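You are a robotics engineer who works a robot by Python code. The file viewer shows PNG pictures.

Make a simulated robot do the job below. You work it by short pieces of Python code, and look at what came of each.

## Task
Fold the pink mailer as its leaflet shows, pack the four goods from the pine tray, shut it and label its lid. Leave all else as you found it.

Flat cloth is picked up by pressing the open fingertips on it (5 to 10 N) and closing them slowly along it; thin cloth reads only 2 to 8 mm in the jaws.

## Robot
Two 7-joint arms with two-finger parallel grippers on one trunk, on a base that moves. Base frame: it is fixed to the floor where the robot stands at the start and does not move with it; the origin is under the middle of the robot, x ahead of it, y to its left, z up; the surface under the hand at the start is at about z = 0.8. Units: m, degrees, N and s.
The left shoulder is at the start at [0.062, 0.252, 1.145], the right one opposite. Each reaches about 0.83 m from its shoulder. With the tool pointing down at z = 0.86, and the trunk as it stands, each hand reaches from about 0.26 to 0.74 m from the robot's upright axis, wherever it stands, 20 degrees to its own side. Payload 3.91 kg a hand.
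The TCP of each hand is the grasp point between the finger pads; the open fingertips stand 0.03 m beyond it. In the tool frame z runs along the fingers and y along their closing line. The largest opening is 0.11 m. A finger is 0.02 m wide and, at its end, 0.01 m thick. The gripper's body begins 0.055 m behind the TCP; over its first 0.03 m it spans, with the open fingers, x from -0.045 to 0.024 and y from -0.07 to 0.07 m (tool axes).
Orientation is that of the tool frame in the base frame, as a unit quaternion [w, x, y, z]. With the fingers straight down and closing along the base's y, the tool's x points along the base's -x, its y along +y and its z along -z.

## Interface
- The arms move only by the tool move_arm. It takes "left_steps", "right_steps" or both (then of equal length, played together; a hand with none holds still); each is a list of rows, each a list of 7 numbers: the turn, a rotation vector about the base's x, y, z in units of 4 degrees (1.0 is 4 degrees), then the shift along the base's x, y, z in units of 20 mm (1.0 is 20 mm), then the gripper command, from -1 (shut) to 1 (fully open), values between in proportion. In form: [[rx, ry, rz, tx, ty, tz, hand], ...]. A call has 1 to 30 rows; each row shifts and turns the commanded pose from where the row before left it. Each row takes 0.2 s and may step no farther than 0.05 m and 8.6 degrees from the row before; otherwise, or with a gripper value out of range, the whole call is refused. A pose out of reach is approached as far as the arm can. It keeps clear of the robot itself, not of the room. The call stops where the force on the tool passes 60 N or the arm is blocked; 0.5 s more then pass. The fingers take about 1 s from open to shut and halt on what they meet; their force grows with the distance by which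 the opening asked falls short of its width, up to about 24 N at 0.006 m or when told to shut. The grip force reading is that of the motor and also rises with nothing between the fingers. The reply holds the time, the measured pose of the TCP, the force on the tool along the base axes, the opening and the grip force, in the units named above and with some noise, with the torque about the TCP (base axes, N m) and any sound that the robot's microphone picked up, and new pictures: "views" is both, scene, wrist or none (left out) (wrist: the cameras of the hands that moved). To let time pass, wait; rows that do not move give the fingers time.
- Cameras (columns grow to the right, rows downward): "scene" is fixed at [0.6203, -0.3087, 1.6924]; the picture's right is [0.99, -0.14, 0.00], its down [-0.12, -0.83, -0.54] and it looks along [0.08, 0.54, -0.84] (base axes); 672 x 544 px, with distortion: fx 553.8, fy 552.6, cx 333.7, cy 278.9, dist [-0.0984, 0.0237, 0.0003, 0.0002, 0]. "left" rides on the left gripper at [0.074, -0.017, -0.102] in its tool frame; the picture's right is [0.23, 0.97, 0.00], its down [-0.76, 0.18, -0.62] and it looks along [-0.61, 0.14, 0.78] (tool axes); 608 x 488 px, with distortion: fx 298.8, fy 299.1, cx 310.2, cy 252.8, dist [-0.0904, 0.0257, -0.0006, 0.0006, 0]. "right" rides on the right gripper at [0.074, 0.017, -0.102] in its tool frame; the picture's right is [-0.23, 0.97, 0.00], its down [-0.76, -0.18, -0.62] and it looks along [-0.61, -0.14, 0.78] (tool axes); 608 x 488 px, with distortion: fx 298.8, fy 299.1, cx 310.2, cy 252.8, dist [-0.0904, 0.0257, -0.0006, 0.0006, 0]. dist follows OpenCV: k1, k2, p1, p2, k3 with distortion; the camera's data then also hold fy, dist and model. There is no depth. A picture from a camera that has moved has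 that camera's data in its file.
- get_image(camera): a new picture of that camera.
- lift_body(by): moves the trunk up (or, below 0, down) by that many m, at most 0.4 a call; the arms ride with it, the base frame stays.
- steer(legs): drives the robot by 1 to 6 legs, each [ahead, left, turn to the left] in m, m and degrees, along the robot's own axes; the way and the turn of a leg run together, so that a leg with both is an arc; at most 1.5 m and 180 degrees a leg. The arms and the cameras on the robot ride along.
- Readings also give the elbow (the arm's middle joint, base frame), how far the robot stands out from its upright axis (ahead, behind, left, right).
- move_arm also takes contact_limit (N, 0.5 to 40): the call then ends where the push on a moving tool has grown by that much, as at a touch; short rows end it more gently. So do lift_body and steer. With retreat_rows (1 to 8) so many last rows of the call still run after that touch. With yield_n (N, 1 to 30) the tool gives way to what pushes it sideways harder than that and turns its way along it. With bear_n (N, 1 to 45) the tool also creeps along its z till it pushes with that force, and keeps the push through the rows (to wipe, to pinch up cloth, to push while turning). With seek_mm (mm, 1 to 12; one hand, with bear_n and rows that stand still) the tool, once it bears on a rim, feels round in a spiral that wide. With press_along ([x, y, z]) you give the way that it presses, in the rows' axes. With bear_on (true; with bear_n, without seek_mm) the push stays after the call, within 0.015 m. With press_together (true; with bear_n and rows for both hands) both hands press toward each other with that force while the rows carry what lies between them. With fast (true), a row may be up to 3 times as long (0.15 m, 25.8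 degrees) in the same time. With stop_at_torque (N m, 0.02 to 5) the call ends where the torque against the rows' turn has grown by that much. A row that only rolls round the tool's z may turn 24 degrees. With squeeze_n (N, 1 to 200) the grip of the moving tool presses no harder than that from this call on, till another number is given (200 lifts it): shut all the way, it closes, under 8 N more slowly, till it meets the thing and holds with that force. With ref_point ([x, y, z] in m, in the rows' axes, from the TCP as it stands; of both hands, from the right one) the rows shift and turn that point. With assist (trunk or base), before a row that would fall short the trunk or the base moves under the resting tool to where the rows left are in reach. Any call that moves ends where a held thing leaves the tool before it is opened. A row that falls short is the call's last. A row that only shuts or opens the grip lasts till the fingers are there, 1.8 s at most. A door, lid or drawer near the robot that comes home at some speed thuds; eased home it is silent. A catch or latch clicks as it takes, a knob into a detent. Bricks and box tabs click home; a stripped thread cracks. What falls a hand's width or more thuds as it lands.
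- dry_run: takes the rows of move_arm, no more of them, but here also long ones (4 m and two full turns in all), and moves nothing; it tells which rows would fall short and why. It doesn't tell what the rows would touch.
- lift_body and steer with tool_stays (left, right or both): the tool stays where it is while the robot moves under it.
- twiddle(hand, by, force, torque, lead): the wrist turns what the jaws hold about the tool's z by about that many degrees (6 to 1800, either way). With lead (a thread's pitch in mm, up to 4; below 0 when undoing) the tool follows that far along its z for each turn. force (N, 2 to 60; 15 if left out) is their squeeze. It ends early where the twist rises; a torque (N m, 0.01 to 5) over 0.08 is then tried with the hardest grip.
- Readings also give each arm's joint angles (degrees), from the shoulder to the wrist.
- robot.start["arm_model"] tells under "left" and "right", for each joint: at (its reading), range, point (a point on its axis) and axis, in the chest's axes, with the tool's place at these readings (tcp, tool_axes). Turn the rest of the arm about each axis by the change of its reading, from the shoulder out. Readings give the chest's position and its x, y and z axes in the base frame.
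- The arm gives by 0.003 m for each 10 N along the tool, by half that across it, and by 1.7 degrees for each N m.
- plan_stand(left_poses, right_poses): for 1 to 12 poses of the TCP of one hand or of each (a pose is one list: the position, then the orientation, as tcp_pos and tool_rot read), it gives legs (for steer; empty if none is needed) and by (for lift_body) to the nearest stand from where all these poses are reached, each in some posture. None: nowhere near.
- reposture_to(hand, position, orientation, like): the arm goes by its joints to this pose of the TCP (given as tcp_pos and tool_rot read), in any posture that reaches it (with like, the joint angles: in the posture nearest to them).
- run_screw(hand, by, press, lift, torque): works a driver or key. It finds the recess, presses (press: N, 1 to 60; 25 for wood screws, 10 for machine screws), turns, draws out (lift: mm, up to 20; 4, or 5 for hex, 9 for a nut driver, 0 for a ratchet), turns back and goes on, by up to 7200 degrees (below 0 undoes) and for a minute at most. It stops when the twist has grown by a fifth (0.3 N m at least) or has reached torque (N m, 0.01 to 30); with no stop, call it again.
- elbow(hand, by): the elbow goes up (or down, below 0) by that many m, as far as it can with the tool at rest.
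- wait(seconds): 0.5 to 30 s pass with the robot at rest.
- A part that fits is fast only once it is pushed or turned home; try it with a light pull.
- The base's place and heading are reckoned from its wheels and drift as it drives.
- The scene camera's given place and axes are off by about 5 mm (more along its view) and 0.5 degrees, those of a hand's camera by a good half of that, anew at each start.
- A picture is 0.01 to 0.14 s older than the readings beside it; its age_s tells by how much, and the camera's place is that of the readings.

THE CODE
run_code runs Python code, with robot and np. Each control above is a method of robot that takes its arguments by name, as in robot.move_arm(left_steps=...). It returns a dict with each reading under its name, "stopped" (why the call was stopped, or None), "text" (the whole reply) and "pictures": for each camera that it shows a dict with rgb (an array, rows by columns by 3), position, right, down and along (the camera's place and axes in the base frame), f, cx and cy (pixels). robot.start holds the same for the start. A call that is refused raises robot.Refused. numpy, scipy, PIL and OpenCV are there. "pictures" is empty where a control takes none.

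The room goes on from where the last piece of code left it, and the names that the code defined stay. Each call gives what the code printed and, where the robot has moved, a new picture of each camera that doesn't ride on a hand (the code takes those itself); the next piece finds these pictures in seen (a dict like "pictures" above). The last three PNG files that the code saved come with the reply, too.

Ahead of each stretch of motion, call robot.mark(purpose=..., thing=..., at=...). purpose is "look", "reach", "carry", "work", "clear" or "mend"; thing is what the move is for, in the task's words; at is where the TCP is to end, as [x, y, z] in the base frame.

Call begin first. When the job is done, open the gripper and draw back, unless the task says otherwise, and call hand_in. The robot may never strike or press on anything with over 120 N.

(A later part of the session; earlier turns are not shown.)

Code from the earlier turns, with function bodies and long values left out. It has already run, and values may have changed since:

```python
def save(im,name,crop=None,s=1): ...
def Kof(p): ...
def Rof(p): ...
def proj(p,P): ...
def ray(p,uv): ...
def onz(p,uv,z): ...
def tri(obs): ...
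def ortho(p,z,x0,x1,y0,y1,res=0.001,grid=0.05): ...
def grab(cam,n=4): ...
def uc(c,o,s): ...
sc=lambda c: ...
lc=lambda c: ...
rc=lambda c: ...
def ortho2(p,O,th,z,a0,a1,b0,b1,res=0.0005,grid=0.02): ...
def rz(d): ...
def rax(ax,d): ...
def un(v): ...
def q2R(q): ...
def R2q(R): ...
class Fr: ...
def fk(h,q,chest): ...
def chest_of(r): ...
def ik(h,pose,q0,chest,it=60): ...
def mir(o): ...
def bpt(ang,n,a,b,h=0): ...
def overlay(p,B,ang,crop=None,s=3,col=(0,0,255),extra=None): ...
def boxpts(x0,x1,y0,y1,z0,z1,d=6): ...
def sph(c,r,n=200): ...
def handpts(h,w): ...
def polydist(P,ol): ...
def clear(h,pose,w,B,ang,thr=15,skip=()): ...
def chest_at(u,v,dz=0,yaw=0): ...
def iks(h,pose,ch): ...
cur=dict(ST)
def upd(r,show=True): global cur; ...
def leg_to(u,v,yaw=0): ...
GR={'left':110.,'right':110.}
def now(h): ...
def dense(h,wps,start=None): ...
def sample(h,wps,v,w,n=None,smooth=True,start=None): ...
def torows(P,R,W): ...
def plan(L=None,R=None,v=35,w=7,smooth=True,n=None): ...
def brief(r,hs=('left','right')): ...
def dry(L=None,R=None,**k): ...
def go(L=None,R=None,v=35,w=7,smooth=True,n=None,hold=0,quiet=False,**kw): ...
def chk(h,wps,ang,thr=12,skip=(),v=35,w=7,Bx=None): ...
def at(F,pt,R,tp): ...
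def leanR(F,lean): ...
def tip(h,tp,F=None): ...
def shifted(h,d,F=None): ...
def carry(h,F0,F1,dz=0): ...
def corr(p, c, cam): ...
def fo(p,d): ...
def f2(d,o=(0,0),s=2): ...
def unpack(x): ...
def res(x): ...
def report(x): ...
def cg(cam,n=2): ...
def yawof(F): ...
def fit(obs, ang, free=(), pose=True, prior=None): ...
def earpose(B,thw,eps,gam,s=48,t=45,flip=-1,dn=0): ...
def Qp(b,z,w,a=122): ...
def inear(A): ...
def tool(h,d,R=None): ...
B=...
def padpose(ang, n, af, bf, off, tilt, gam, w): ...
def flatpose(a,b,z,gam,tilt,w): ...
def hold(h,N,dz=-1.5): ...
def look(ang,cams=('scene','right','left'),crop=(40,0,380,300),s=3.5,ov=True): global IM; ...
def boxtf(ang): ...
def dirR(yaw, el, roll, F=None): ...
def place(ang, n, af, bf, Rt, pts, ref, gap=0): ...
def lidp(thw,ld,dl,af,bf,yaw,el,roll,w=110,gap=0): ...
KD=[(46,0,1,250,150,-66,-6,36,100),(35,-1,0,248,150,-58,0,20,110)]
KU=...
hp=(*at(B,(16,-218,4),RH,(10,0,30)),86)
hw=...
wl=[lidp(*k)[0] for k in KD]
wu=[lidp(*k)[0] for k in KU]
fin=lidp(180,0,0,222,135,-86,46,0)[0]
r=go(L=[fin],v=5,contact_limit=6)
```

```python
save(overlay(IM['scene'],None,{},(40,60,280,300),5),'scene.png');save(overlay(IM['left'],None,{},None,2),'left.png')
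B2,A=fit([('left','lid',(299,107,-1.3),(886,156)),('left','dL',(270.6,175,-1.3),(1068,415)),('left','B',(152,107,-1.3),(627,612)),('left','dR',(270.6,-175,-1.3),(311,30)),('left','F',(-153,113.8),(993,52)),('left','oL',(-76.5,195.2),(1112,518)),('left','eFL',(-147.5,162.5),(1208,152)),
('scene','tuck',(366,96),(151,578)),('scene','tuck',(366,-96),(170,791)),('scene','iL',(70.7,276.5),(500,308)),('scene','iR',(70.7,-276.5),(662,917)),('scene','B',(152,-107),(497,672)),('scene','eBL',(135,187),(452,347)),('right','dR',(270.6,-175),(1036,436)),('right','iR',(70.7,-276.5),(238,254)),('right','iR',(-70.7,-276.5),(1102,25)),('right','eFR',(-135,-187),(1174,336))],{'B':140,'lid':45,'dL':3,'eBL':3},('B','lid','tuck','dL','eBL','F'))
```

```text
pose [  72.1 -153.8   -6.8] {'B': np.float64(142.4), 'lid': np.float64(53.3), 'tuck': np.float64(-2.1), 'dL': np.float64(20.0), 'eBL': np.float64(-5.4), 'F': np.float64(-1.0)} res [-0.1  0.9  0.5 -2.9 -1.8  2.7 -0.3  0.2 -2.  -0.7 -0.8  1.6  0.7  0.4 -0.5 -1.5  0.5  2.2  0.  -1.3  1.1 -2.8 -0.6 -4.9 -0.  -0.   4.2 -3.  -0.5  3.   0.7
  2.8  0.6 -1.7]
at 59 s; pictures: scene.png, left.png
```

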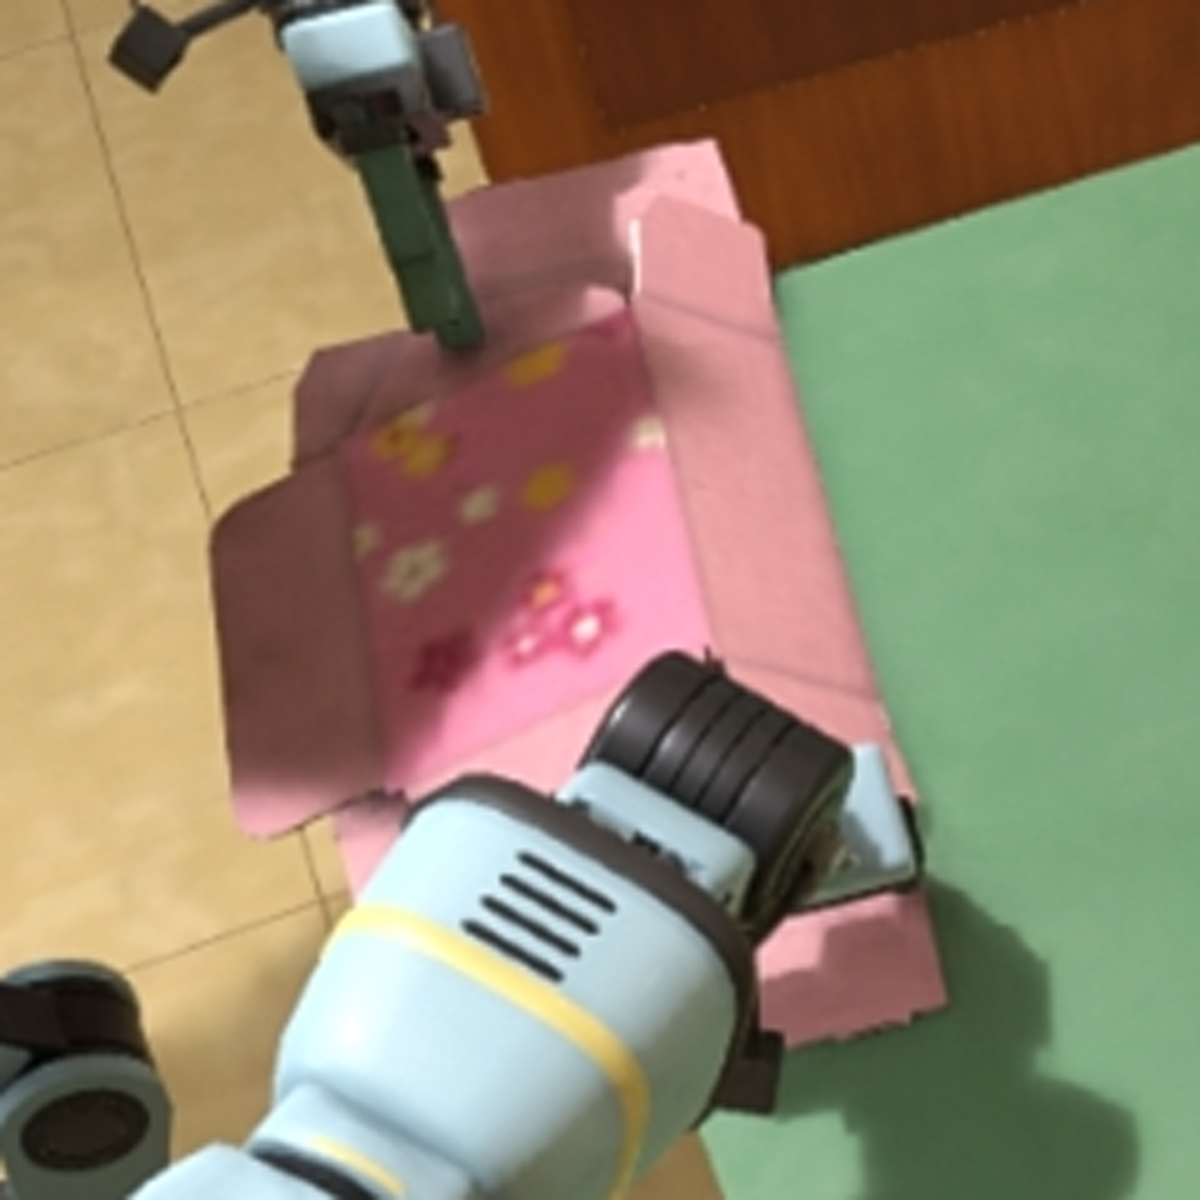

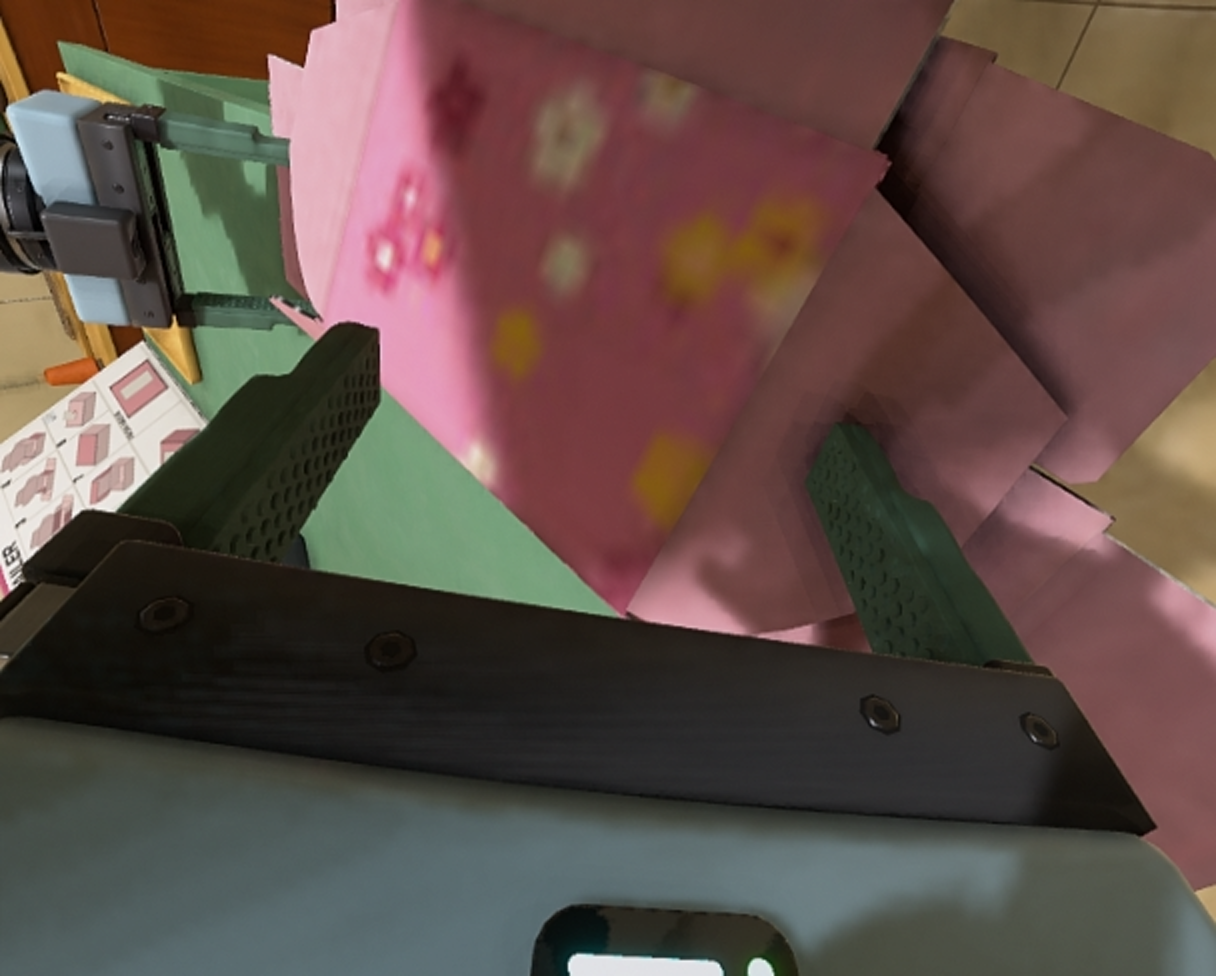

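```python
robot.mark(purpose='work',thing='pink mailer, back wall',at=list(cur['left_tcp_pos']))
for i in range(4):
    r=upd(robot.wait(seconds=2.0),False);print(r['clock'],(np.array(r['left_force'])@B.R).round(2),(np.array(r['left_torque'])@B.R).round(3),B.inv(r['left_tcp_pos']))
IM2=IM;look(A,('left',),ov=False)
```

```text
60.6 [0.83 1.99 4.5 ] [ 0.193 -0.062 -0.01 ] [-70.628 112.785  90.5  ]
62.6 [0.42 1.96 3.8 ] [ 0.237 -0.039 -0.02 ] [-70.628 112.785  90.5  ]
64.6 [1.33 1.3  3.7 ] [ 0.183 -0.06   0.04 ] [-70.727 112.801  90.5  ]
66.6 [0.98 1.66 4.  ] [ 0.197 -0.032  0.   ] [-70.743 112.702  90.5  ]
at 67 s; pictures: scene, left.png
```

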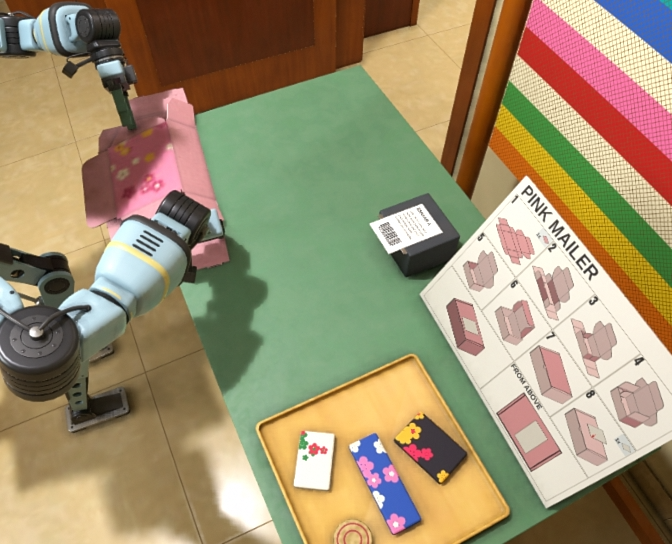

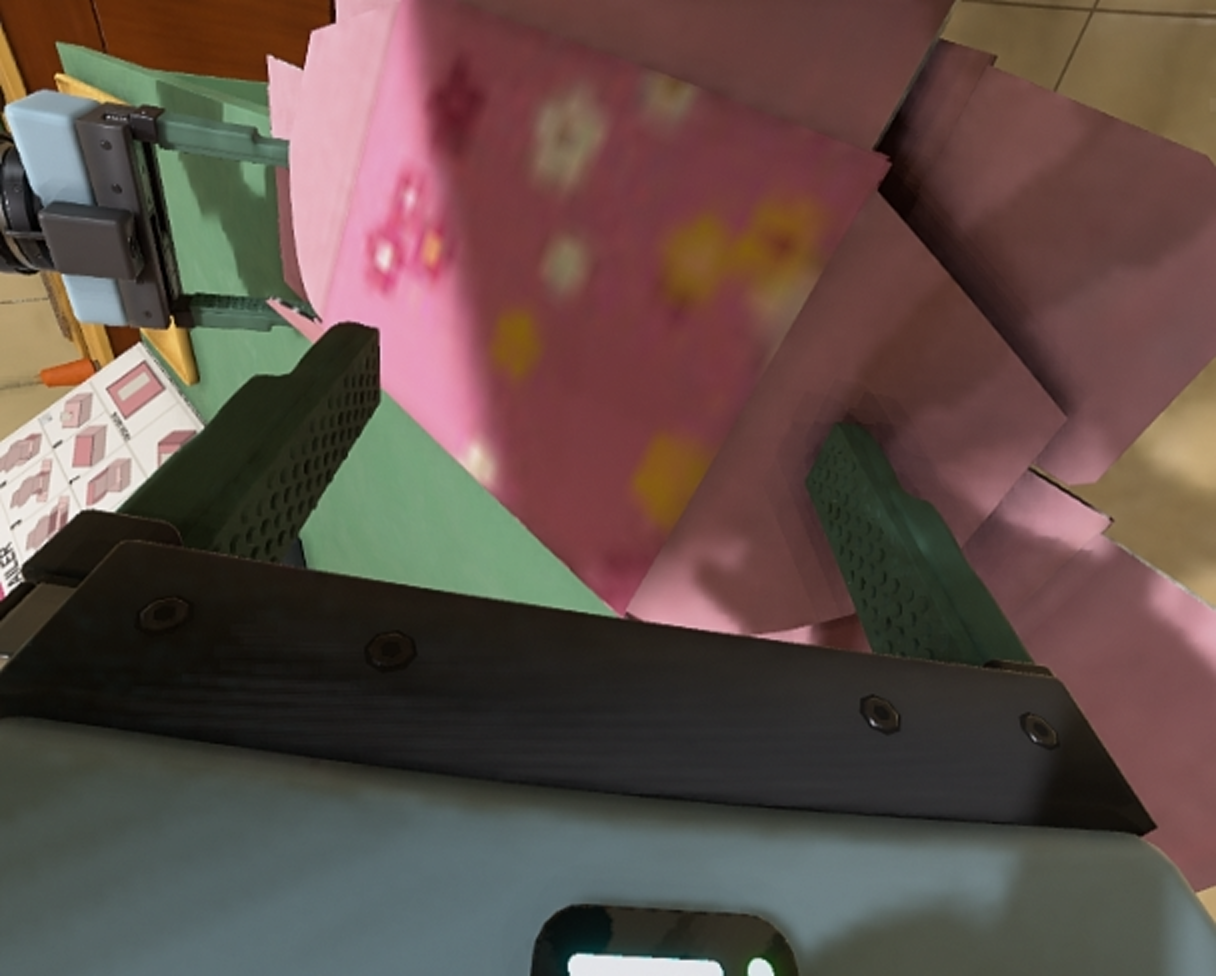

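```python
B=B2
KB=[(140,40,15,238,135,-86,42,0),(128,33,12,238,135,-86,34,0),(108,29,10,238,136,-85,24,0),(88,26,8,238,138,-82,14,4),(68,23,6,238,140,-78,6,8),(54,22,6,238,142,-75,4,10)]
wb=[lidp(*k)[0] for k in KB]
print(B.inv(now('left')[0]),[B.inv(w[0]).round() for w in wb])
dry(wb)
robot.mark(purpose='clear',thing='pink mailer, back wall',at=wb[-1][0].tolist())
r=go(L=wb,v=26)
look({'B':68,'lid':24,'dL':7,'eBL':5})
```

```text
[-63.63  112.513  90.5  ] [array([-68., 118., 115.]), array([-51., 128., 161.]), array([ -6., 141., 207.]), array([ 46., 154., 227.]), array([103., 163., 222.]), array([140., 166., 205.])]
11 rows: every row is in reach
t=69.9 stop=None
 l T[230.4  -5.6 205.2] B[139.6 166.  205.2] F[ 0.1 -0.   0.6] Tq[ 0.01 -0.01  0.03] w=110.1 g=0.0 q=[ 72  19 -20  68 110 -73  11]
 r T[  60.5 -377.4   33.5] B[  15.1 -223.4   33.5] F[-0.5  1.7 29.7] Tq[0.24 0.34 0.38] w=87.9 g=4.2 q=[ 90  63 -82 107  94 -57 -45]
 left joints allow a turn about the tool's z of: [180.0, -180.0]
at 70 s; pictures: scene, scene.png, right.png, left.png
```

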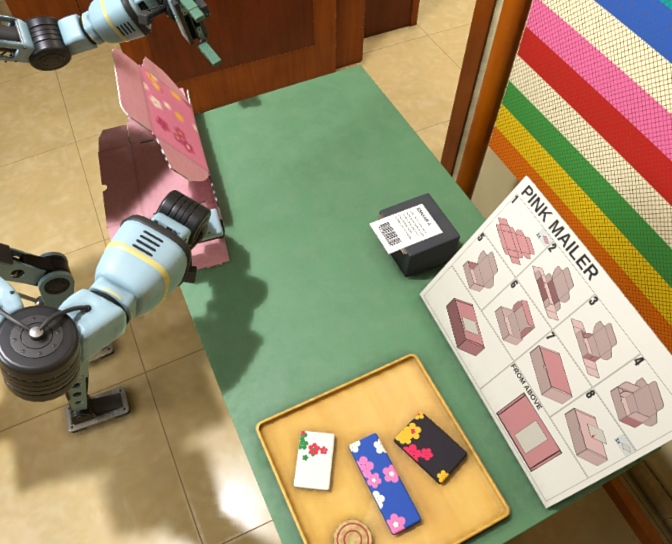

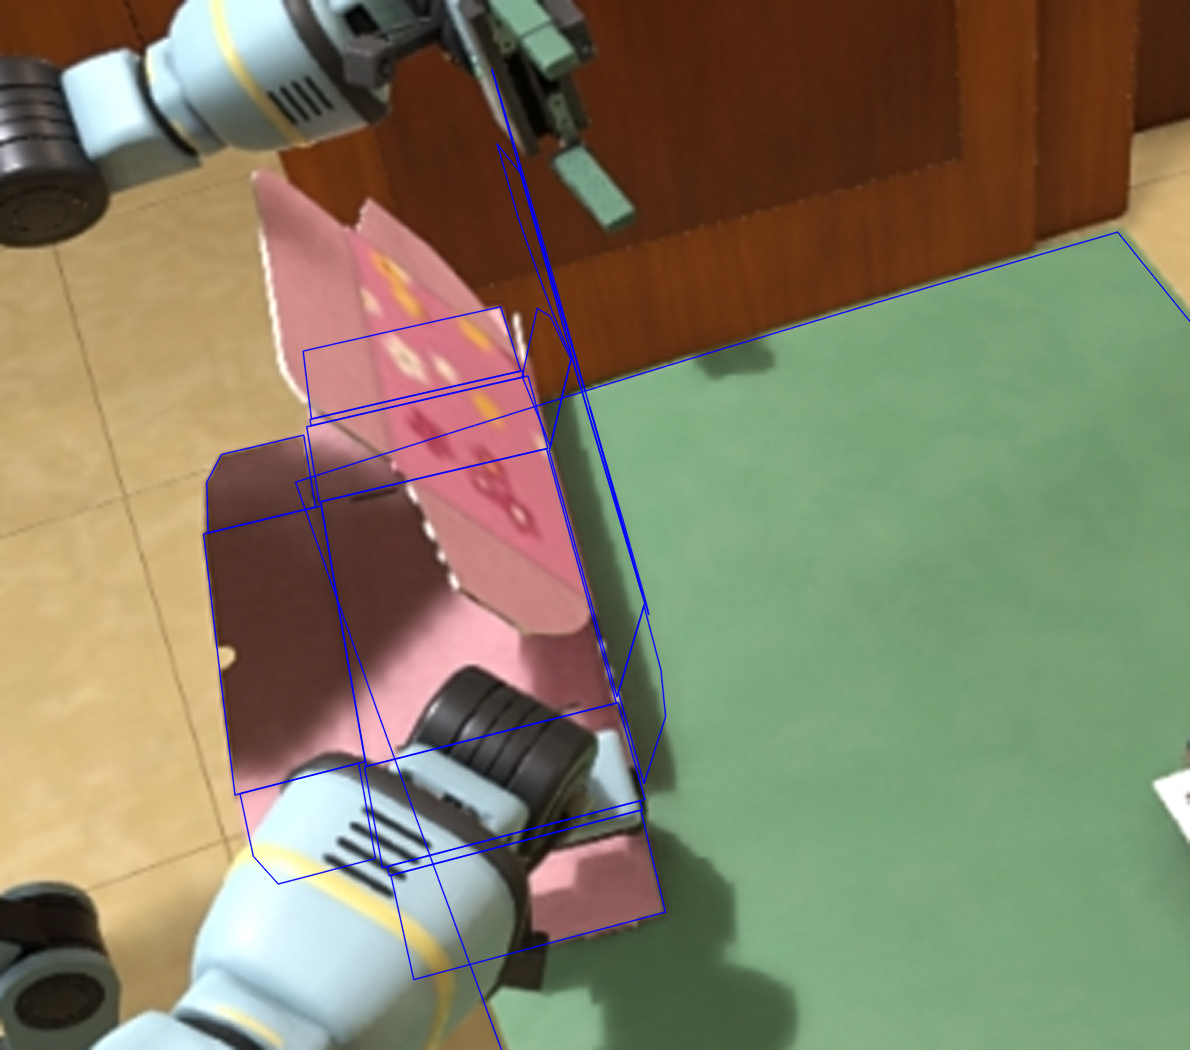

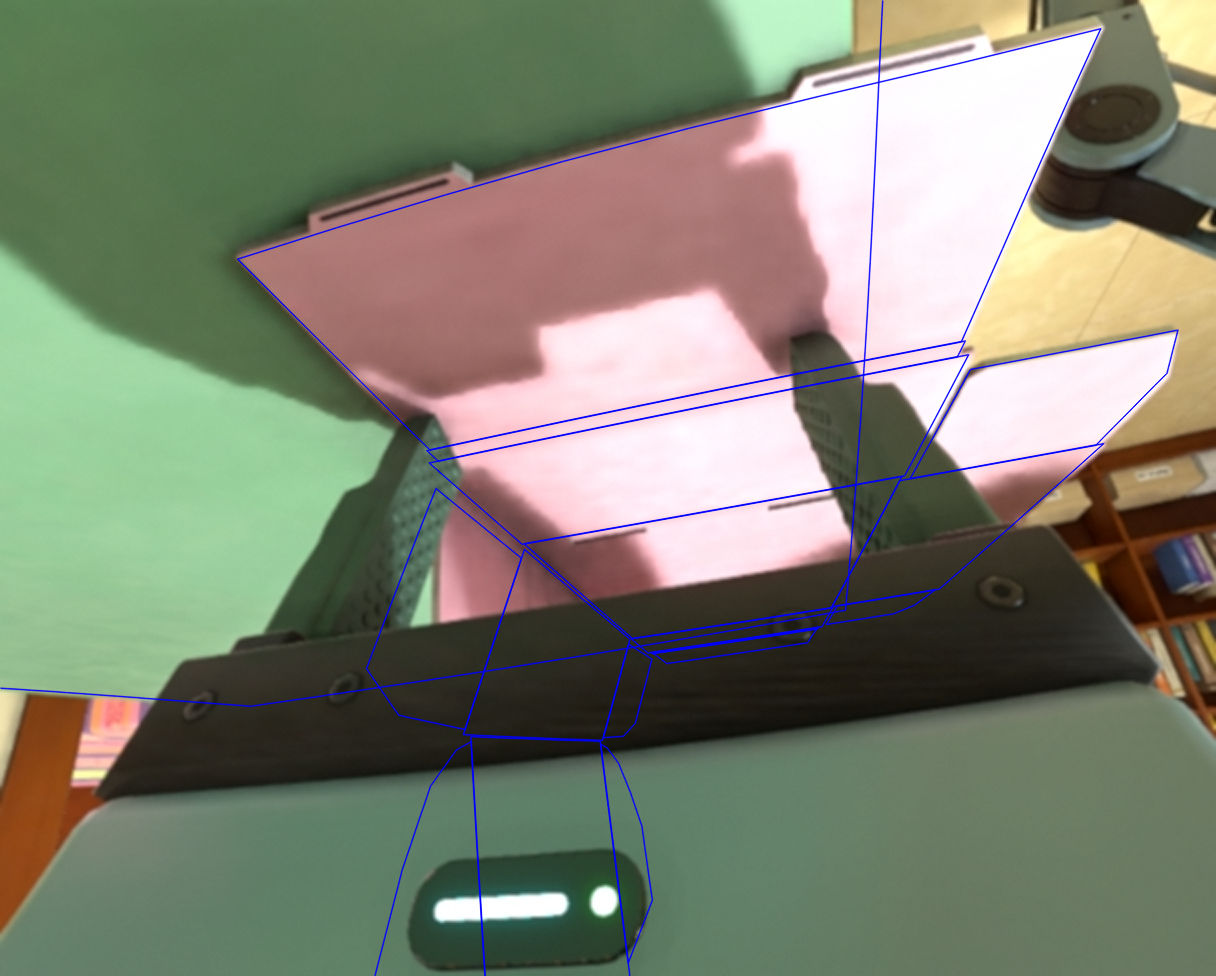

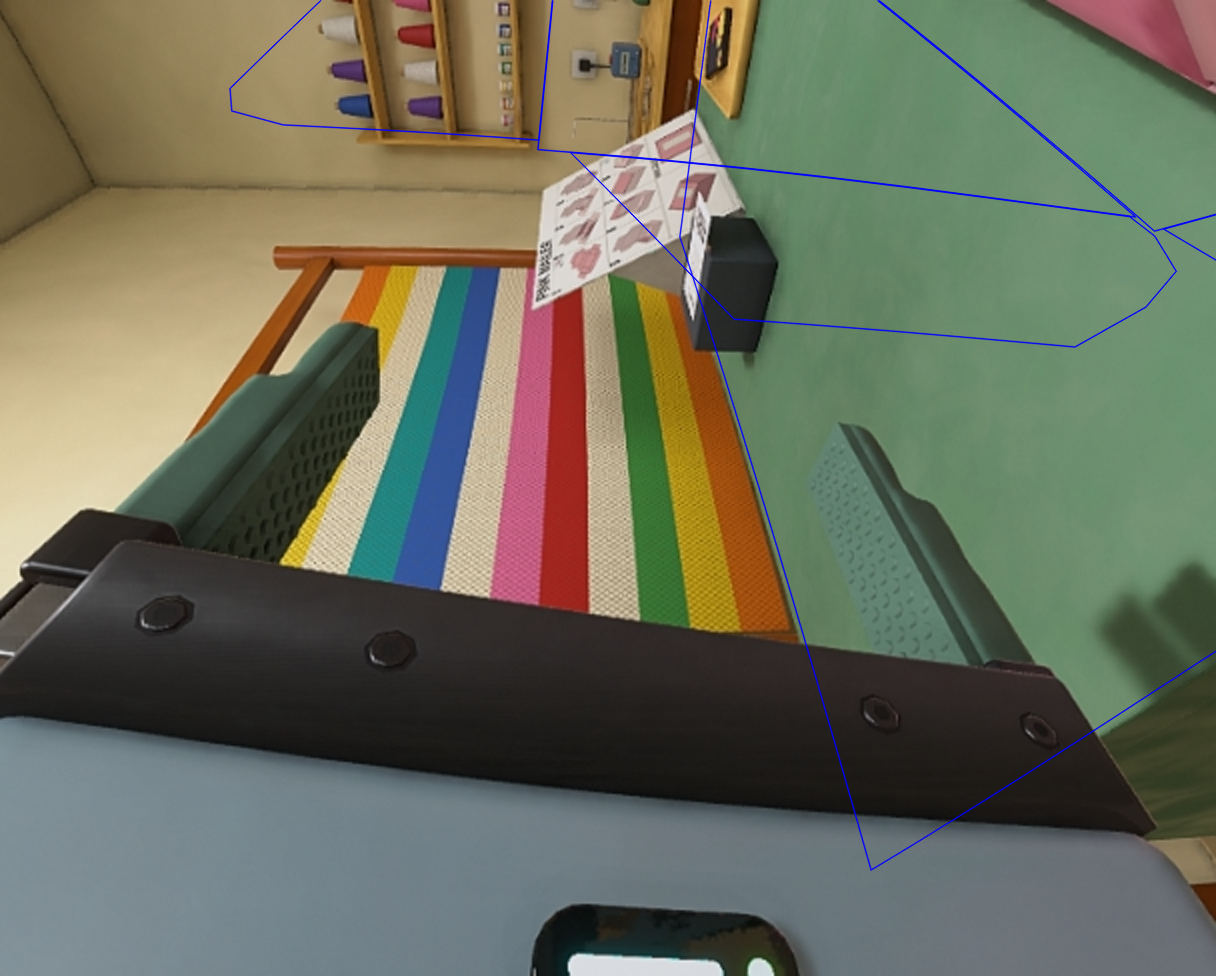

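```python
B,A=fit([('scene','dR',(270.6,-175),(456,587)),('scene','dR',(218,-175),(524,632)),('scene','dL',(270.6,175),(368,200)),('scene','tuck',(366,96),(257,176)),('scene','tuck',(366,-96),(288,383)),('scene','B',(152,-107),(591,612)),('scene','eBL',(135,187),(517,315)),('scene','lid',(299,107),(352,229)),('scene','lid',(299,-107),(397,468)),
('scene','F',(-153,10),(222,647)),('scene','eFL',(-135,187),(221,454)),('scene','base',(-55.3,111.3),(352,500)),('scene','iR',(70.7,-276.5),(662,917)),('right','iR',(70.7,-276.5),(238,254)),('right','iR',(-70.7,-276.5),(1102,25)),('right','eFR',(-135,-187),(1174,336)),('right','base',(55.5,-111.3),(576,542)),('right','base',(-25,-111.3),(769,508))],{'B':90,'lid':32,'dL':8,'eBL':3},('B','lid','tuck','dL','eBL'))
save(overlay(IM['scene'],B,A,(40,20,280,300),4),'scene.png')
```

```text
pose [  73.1 -155.2   -7.2] {'B': np.float64(89.4), 'lid': np.float64(33.1), 'tuck': np.float64(1.8), 'dL': np.float64(6.2), 'eBL': np.float64(-0.9)} res [-0.  -0.4  2.2  0.4 -0.8 -0.8 -0.1 -3.2  0.   1.9  0.2 -4.5 -0.2 -1.5 -0.6 -0.9 -0.3  0.4 -1.9 -1.3  1.6 -0.7  1.1 -0.3  0.8 -1.6 -1.5  0.7  3.3  0.6  2.2
 -0.9 -1.4  0.   0.1 -0. ]
at 70 s; pictures: scene.png
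```

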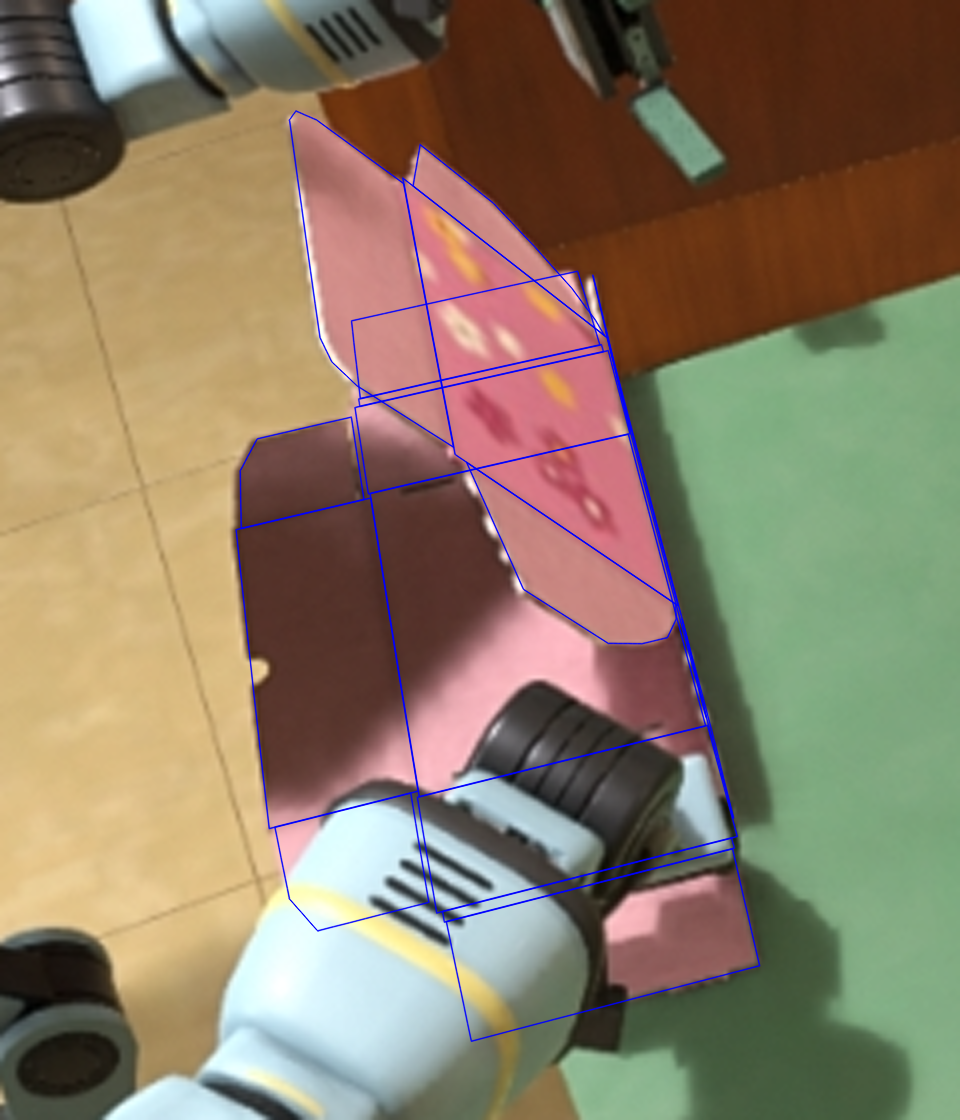

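```python
def grip(ang,n,af,bf,gam,w,side=1,flip=-1,dn=0,tilt=0):
    R,tt=boxtf(ang)[n];e1=side*R[:,1];e2=R[:,0];nn=R[:,2];g=np.radians(gam);t=np.radians(tilt)
    e1t=np.cos(t)*e1+np.sin(t)*nn;nt=-np.sin(t)*e1+np.cos(t)*nn
    return (*B.pose(R@np.array([af,bf,dn])+tt,-(np.cos(g)*e1t+np.sin(g)*e2),nt*flip),w)
A1=dict(A);A1['dL']=5
Pn,Rn=now('left')
wa=[(B.p(95,218,205),dirR(-82,4,50),80),(B.p(30,226,178),dirR(-85,10,104),56),grip(A1,'dL',248,200,18,44),grip(A1,'dL',234,148,18,30)]
chk('left',wa,A1,thr=15,v=20)
rv=[grip({**A1,'lid':l},'dL',234+(1 if l<20 else 0),148,18,0) for l in (20,5,-10,-25)]
q=cur['left_joint angles']
for w_ in wa+rv: q,e=ik('left',w_,q,chest_of(cur),60);print(B.inv(w_[0]).round(),q.round(),round(e))
print(clear('left',rv[-1],3,B,{**A1,'lid':-25},20))
dry(wa+rv)
```

```text
left 24 {'f+:dL': (15, 21), 'f-:dL': (15, 23)}
[ 95. 218. 205.] [ 70.  23. -15.  69. 113. -86. -31.] 0
[ 30. 226. 178.] [ 60.  29. -12.  84. 112. -88. -81.] 0
[ 19. 200. 157.] [ 51.  29. -12.  96. 103. -77. -94.] 0
[ 31. 148. 147.] [ 53.  25. -17.  96.  99. -72. -92.] 0
[ 47. 148. 156.] [ 59.  25. -21.  91. 100. -75. -79.] 0
[ 68. 148. 162.] [ 67.  25. -25.  82. 103. -79. -68.] 0
[ 89. 148. 161.] [ 74.  23. -30.  71. 107. -83. -58.] 0
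[110. 148. 155.] [ 81.  19. -35.  56. 110. -89. -52.] 0
{'f+:lid': 10, 'f+:dL': 1, 'f-:lid': 10, 'f-:dL': 1, 'body:dL': 18}
32 rows: every row is in reach
at 70 s; pictures: scene
```

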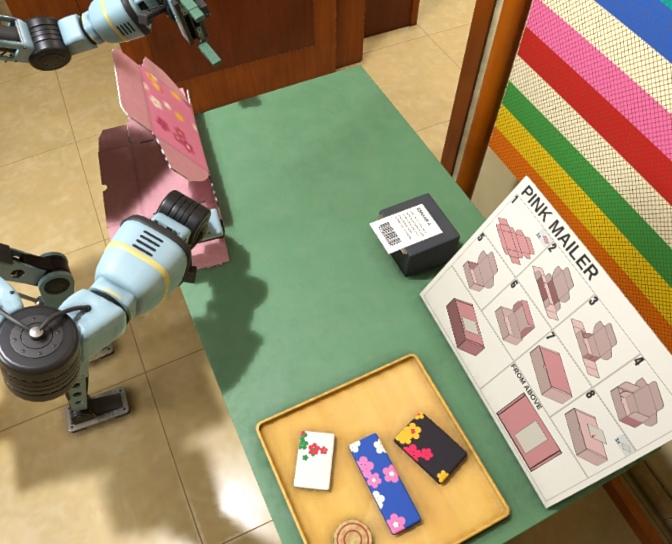

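```python
robot.mark(purpose='mend',thing='pink mailer, lid',at=wa[-1][0].tolist())
r=go(L=wa[:3],v=30,w=8)
look(A1,('left','scene'))
```

```text
t=74.8 stop=None
 l T[118.5  40.3 156.5] B[ 20.4 199.7 156.5] F[0.1 0.1 0.1] Tq[-0.   -0.01 -0.02] w=43.6 g=0.1 q=[ 50  24  -7  96  99 -81 -93]
 r T[  60.6 -377.4   33.5] B[  15.6 -222.    33.5] F[-2.   1.6 29.7] Tq[0.19 0.34 0.38] w=87.9 g=4.4 q=[ 89  63 -82 107  94 -57 -45]
 left joints allow a turn about the tool's z of: [80.0, -300.0]
at 75 s; pictures: scene, left.png, scene.png
```

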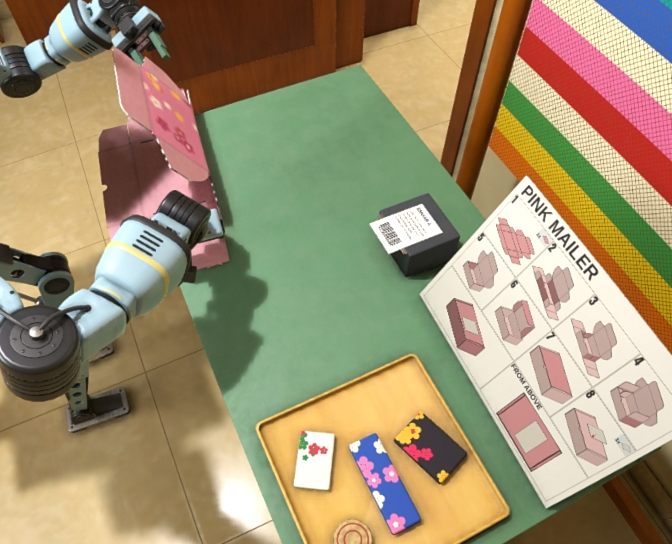

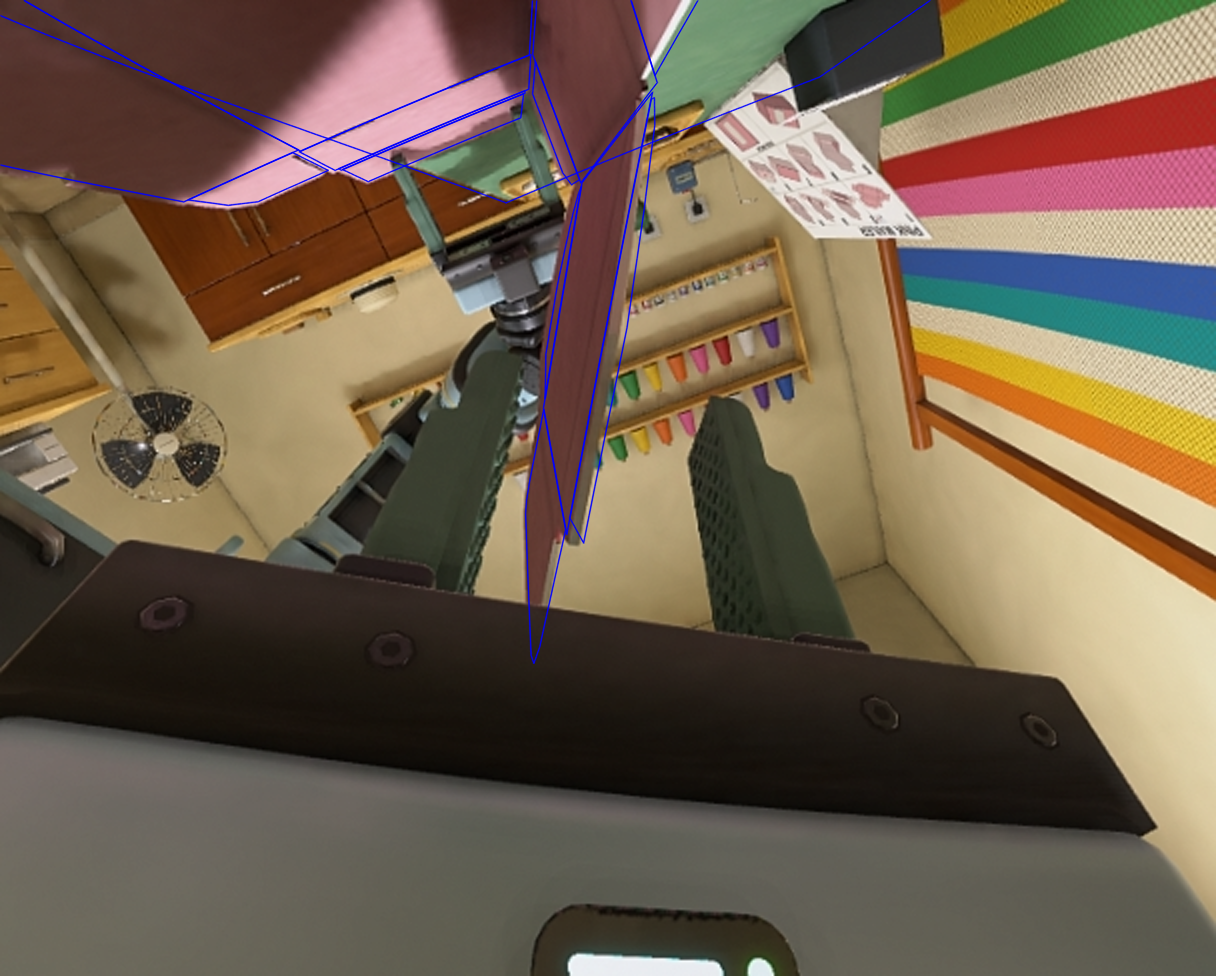

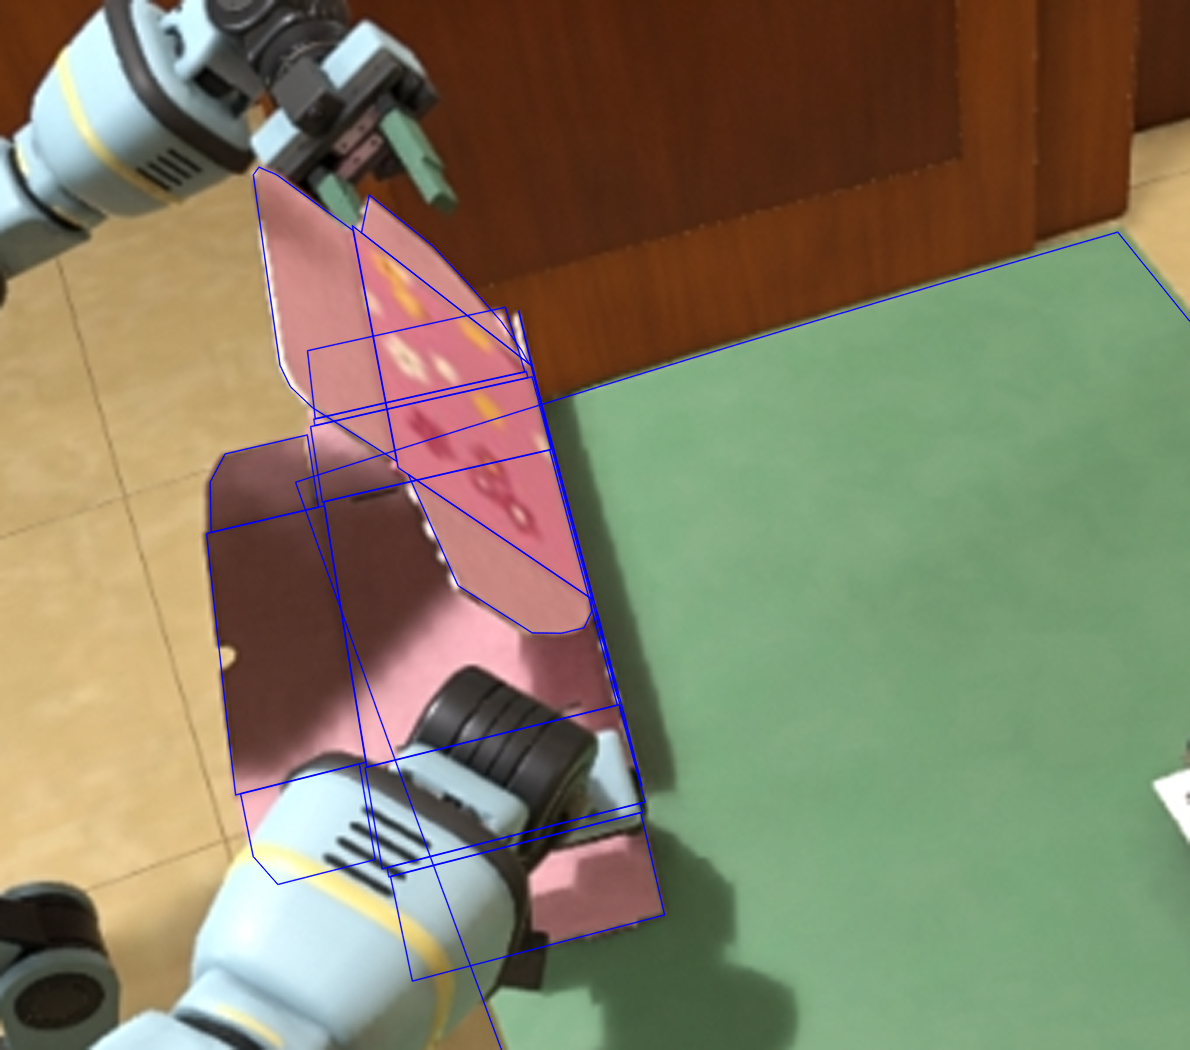

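```python
def grp(h,w,rows=1,**k):
    r=upd(robot.move_arm(**{h+'_steps':[[0,0,0,0,0,0,w/55-1]]*rows},**k),False);GR[h]=w;return r
r=go(L=[grip(A1,'dL',234,148,18,16,dn=1)],v=22,quiet=True)
r=grp('left',0);brief(r,('left',))
robot.mark(purpose='mend',thing='pink mailer, lid',at=rv[-1][0].tolist())
r=go(L=rv,v=14,w=6)
look({**A1,'lid':-25})
```

```text
t=76.5 stop=None
 l T[120.6 -14.1 146.8] B[ 29.4 146.  146.8] F[-0.3 -0.   0.5] Tq[0.04 0.08 0.04] w=2.5 g=24.2 q=[ 51  19 -12  96  94 -77 -91]
 left joints allow a turn about the tool's z of: [80.0, -300.0]
t=79.5 stop=None
 l T[203.4 -23.1 156.1] B[112.7 147.5 156.1] F[ 1.9 -1.9 -1.9] Tq[-0.16 -0.32  0.13] w=2.5 g=24.0 q=[ 78  14 -22  56  98 -95 -51]
 r T[  60.6 -377.4   33.5] B[  15.6 -222.    33.5] F[-3.2  1.8 30.1] Tq[0.23 0.32 0.33] w=87.9 g=4.2 q=[ 89  63 -82 107  94 -57 -45]
 left joints allow a turn about the tool's z of: [120.0, -220.0]
at 79 s; pictures: scene, scene.png, right.png, left.png
```

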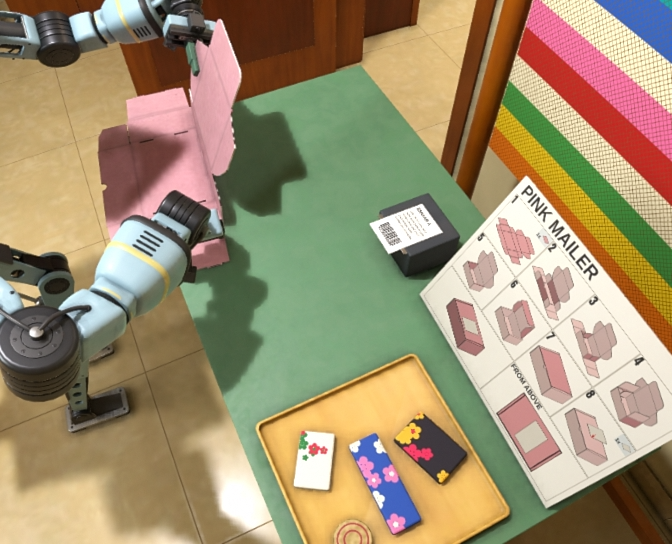

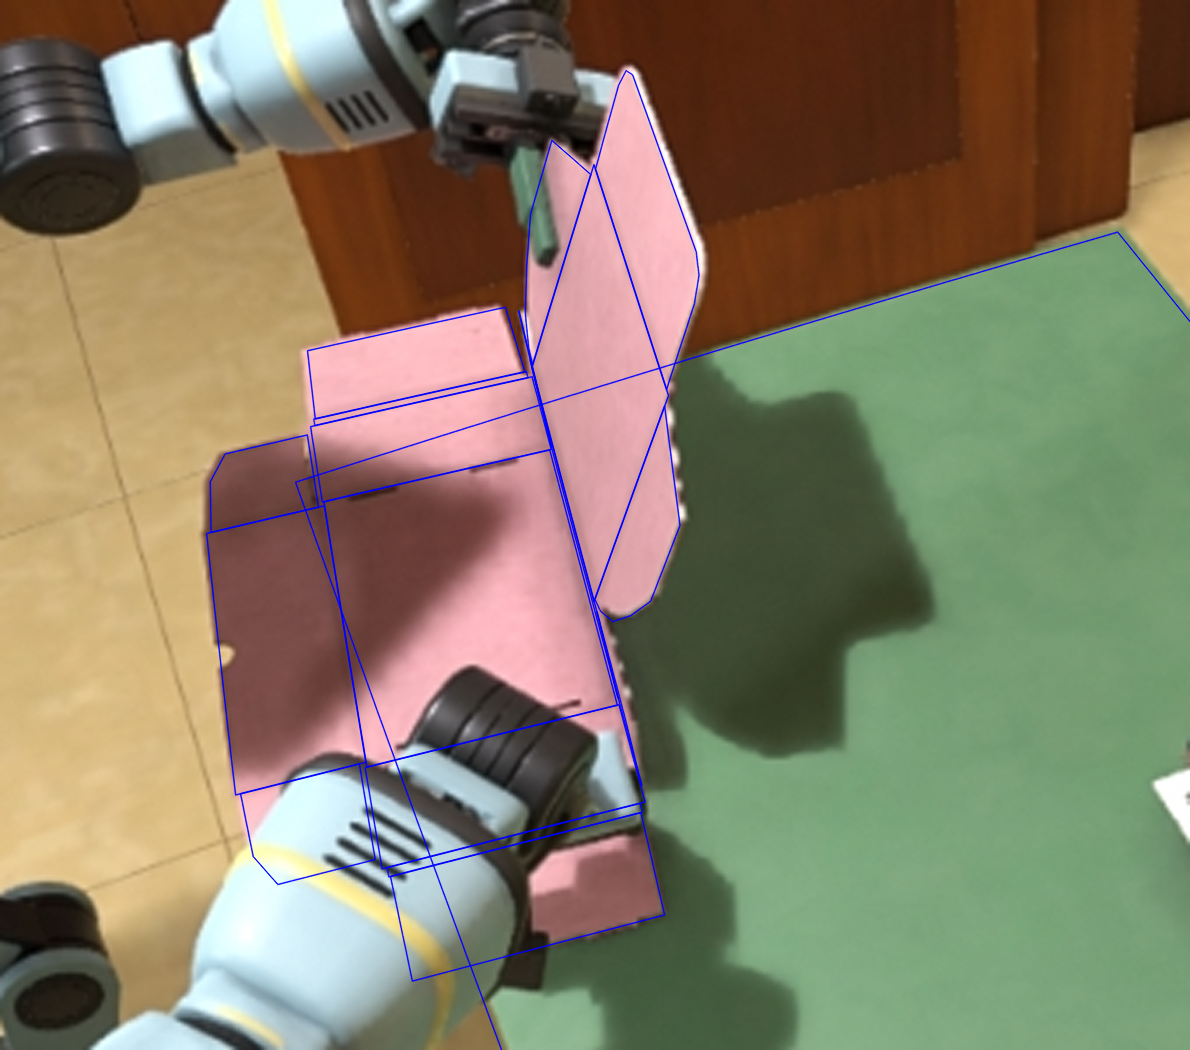

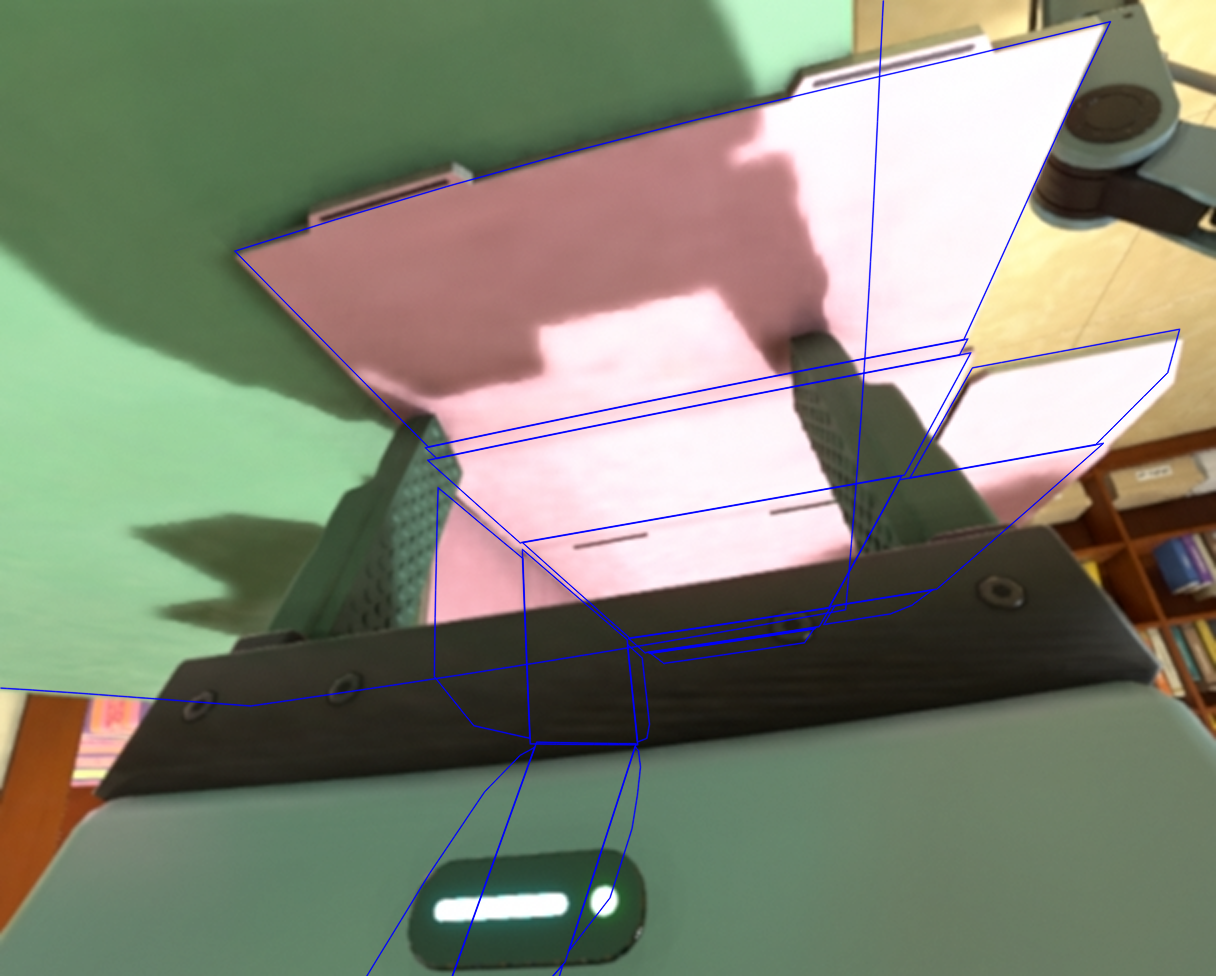

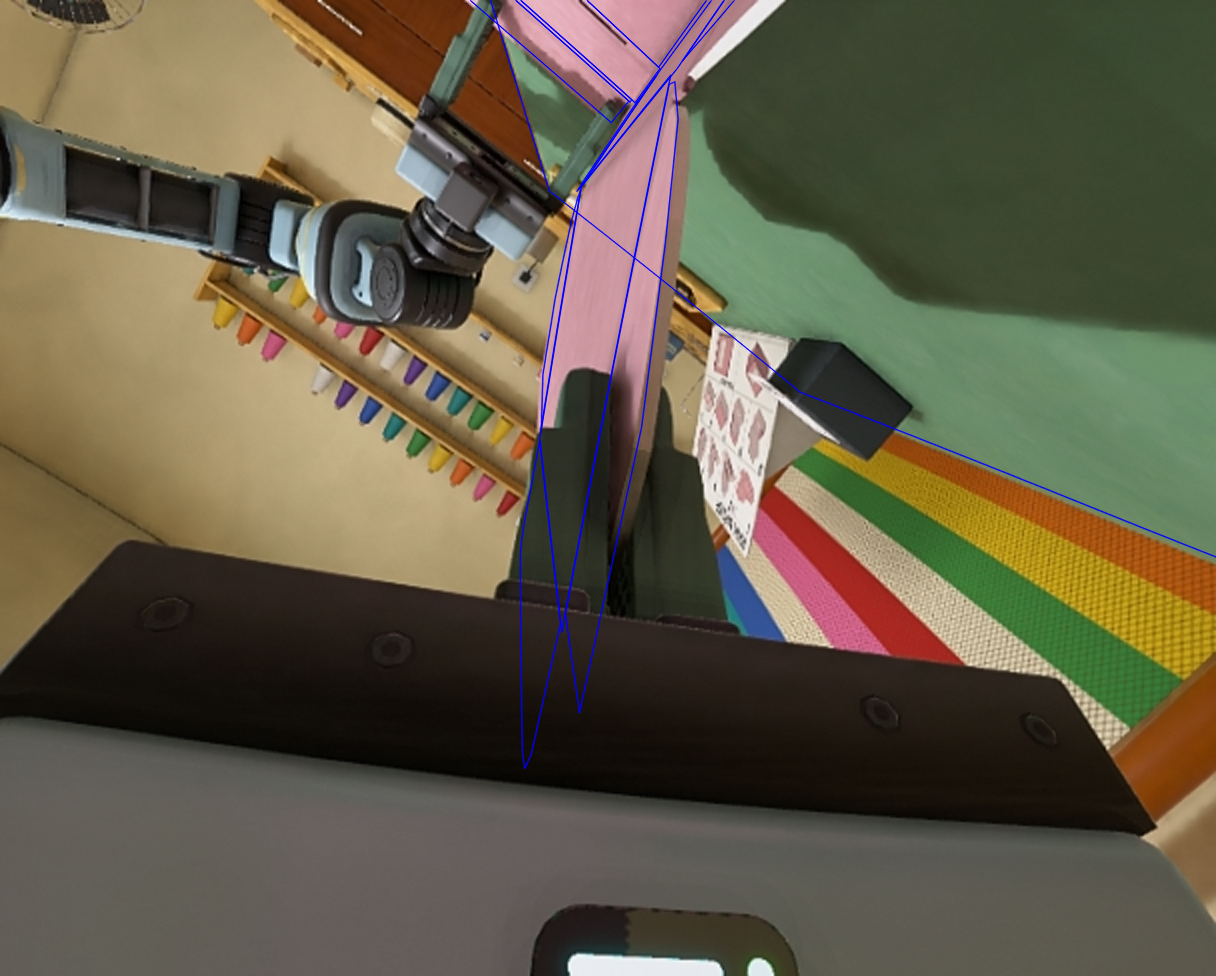

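```python
r=upd(robot.wait(seconds=6.0),False);brief(r,('left',))
rb=[grip({**A1,'lid':l},'dL',234,148,18,0) for l in (-12,0)]
r=go(L=rb,v=16,w=7);
robot.mark(purpose='clear',thing='pink mailer, lid',at=rb[-1][0].tolist())
r=grp('left',70)
look({**A1,'lid':0,'B':86})
```

```text
t=85.5 stop=None
 l T[203.3 -23.2 156.6] B[112.6 147.3 156.6] F[ 2.  -2.2 -0.8] Tq[-0.17 -0.26  0.19] w=2.5 g=24.2 q=[ 78  14 -22  56  98 -95 -51]
t=86.7 stop=None
 l T[164.5 -18.1 160.8] B[ 73.5 147.6 160.8] F[ 0.5 -3.5 -1.3] Tq[-0.17  0.01 -0.03] w=2.5 g=24.1 q=[ 67  19 -19  79  97 -86 -63]
 r T[  60.6 -377.4   33.5] B[  15.6 -222.    33.5] F[-1.9  2.4 28.9] Tq[0.25 0.33 0.39] w=87.9 g=3.9 q=[ 90  63 -82 107  94 -57 -45]
 left joints allow a turn about the tool's z of: [100.0, -240.0]
at 88 s; pictures: scene, scene.png, right.png, left.png
```

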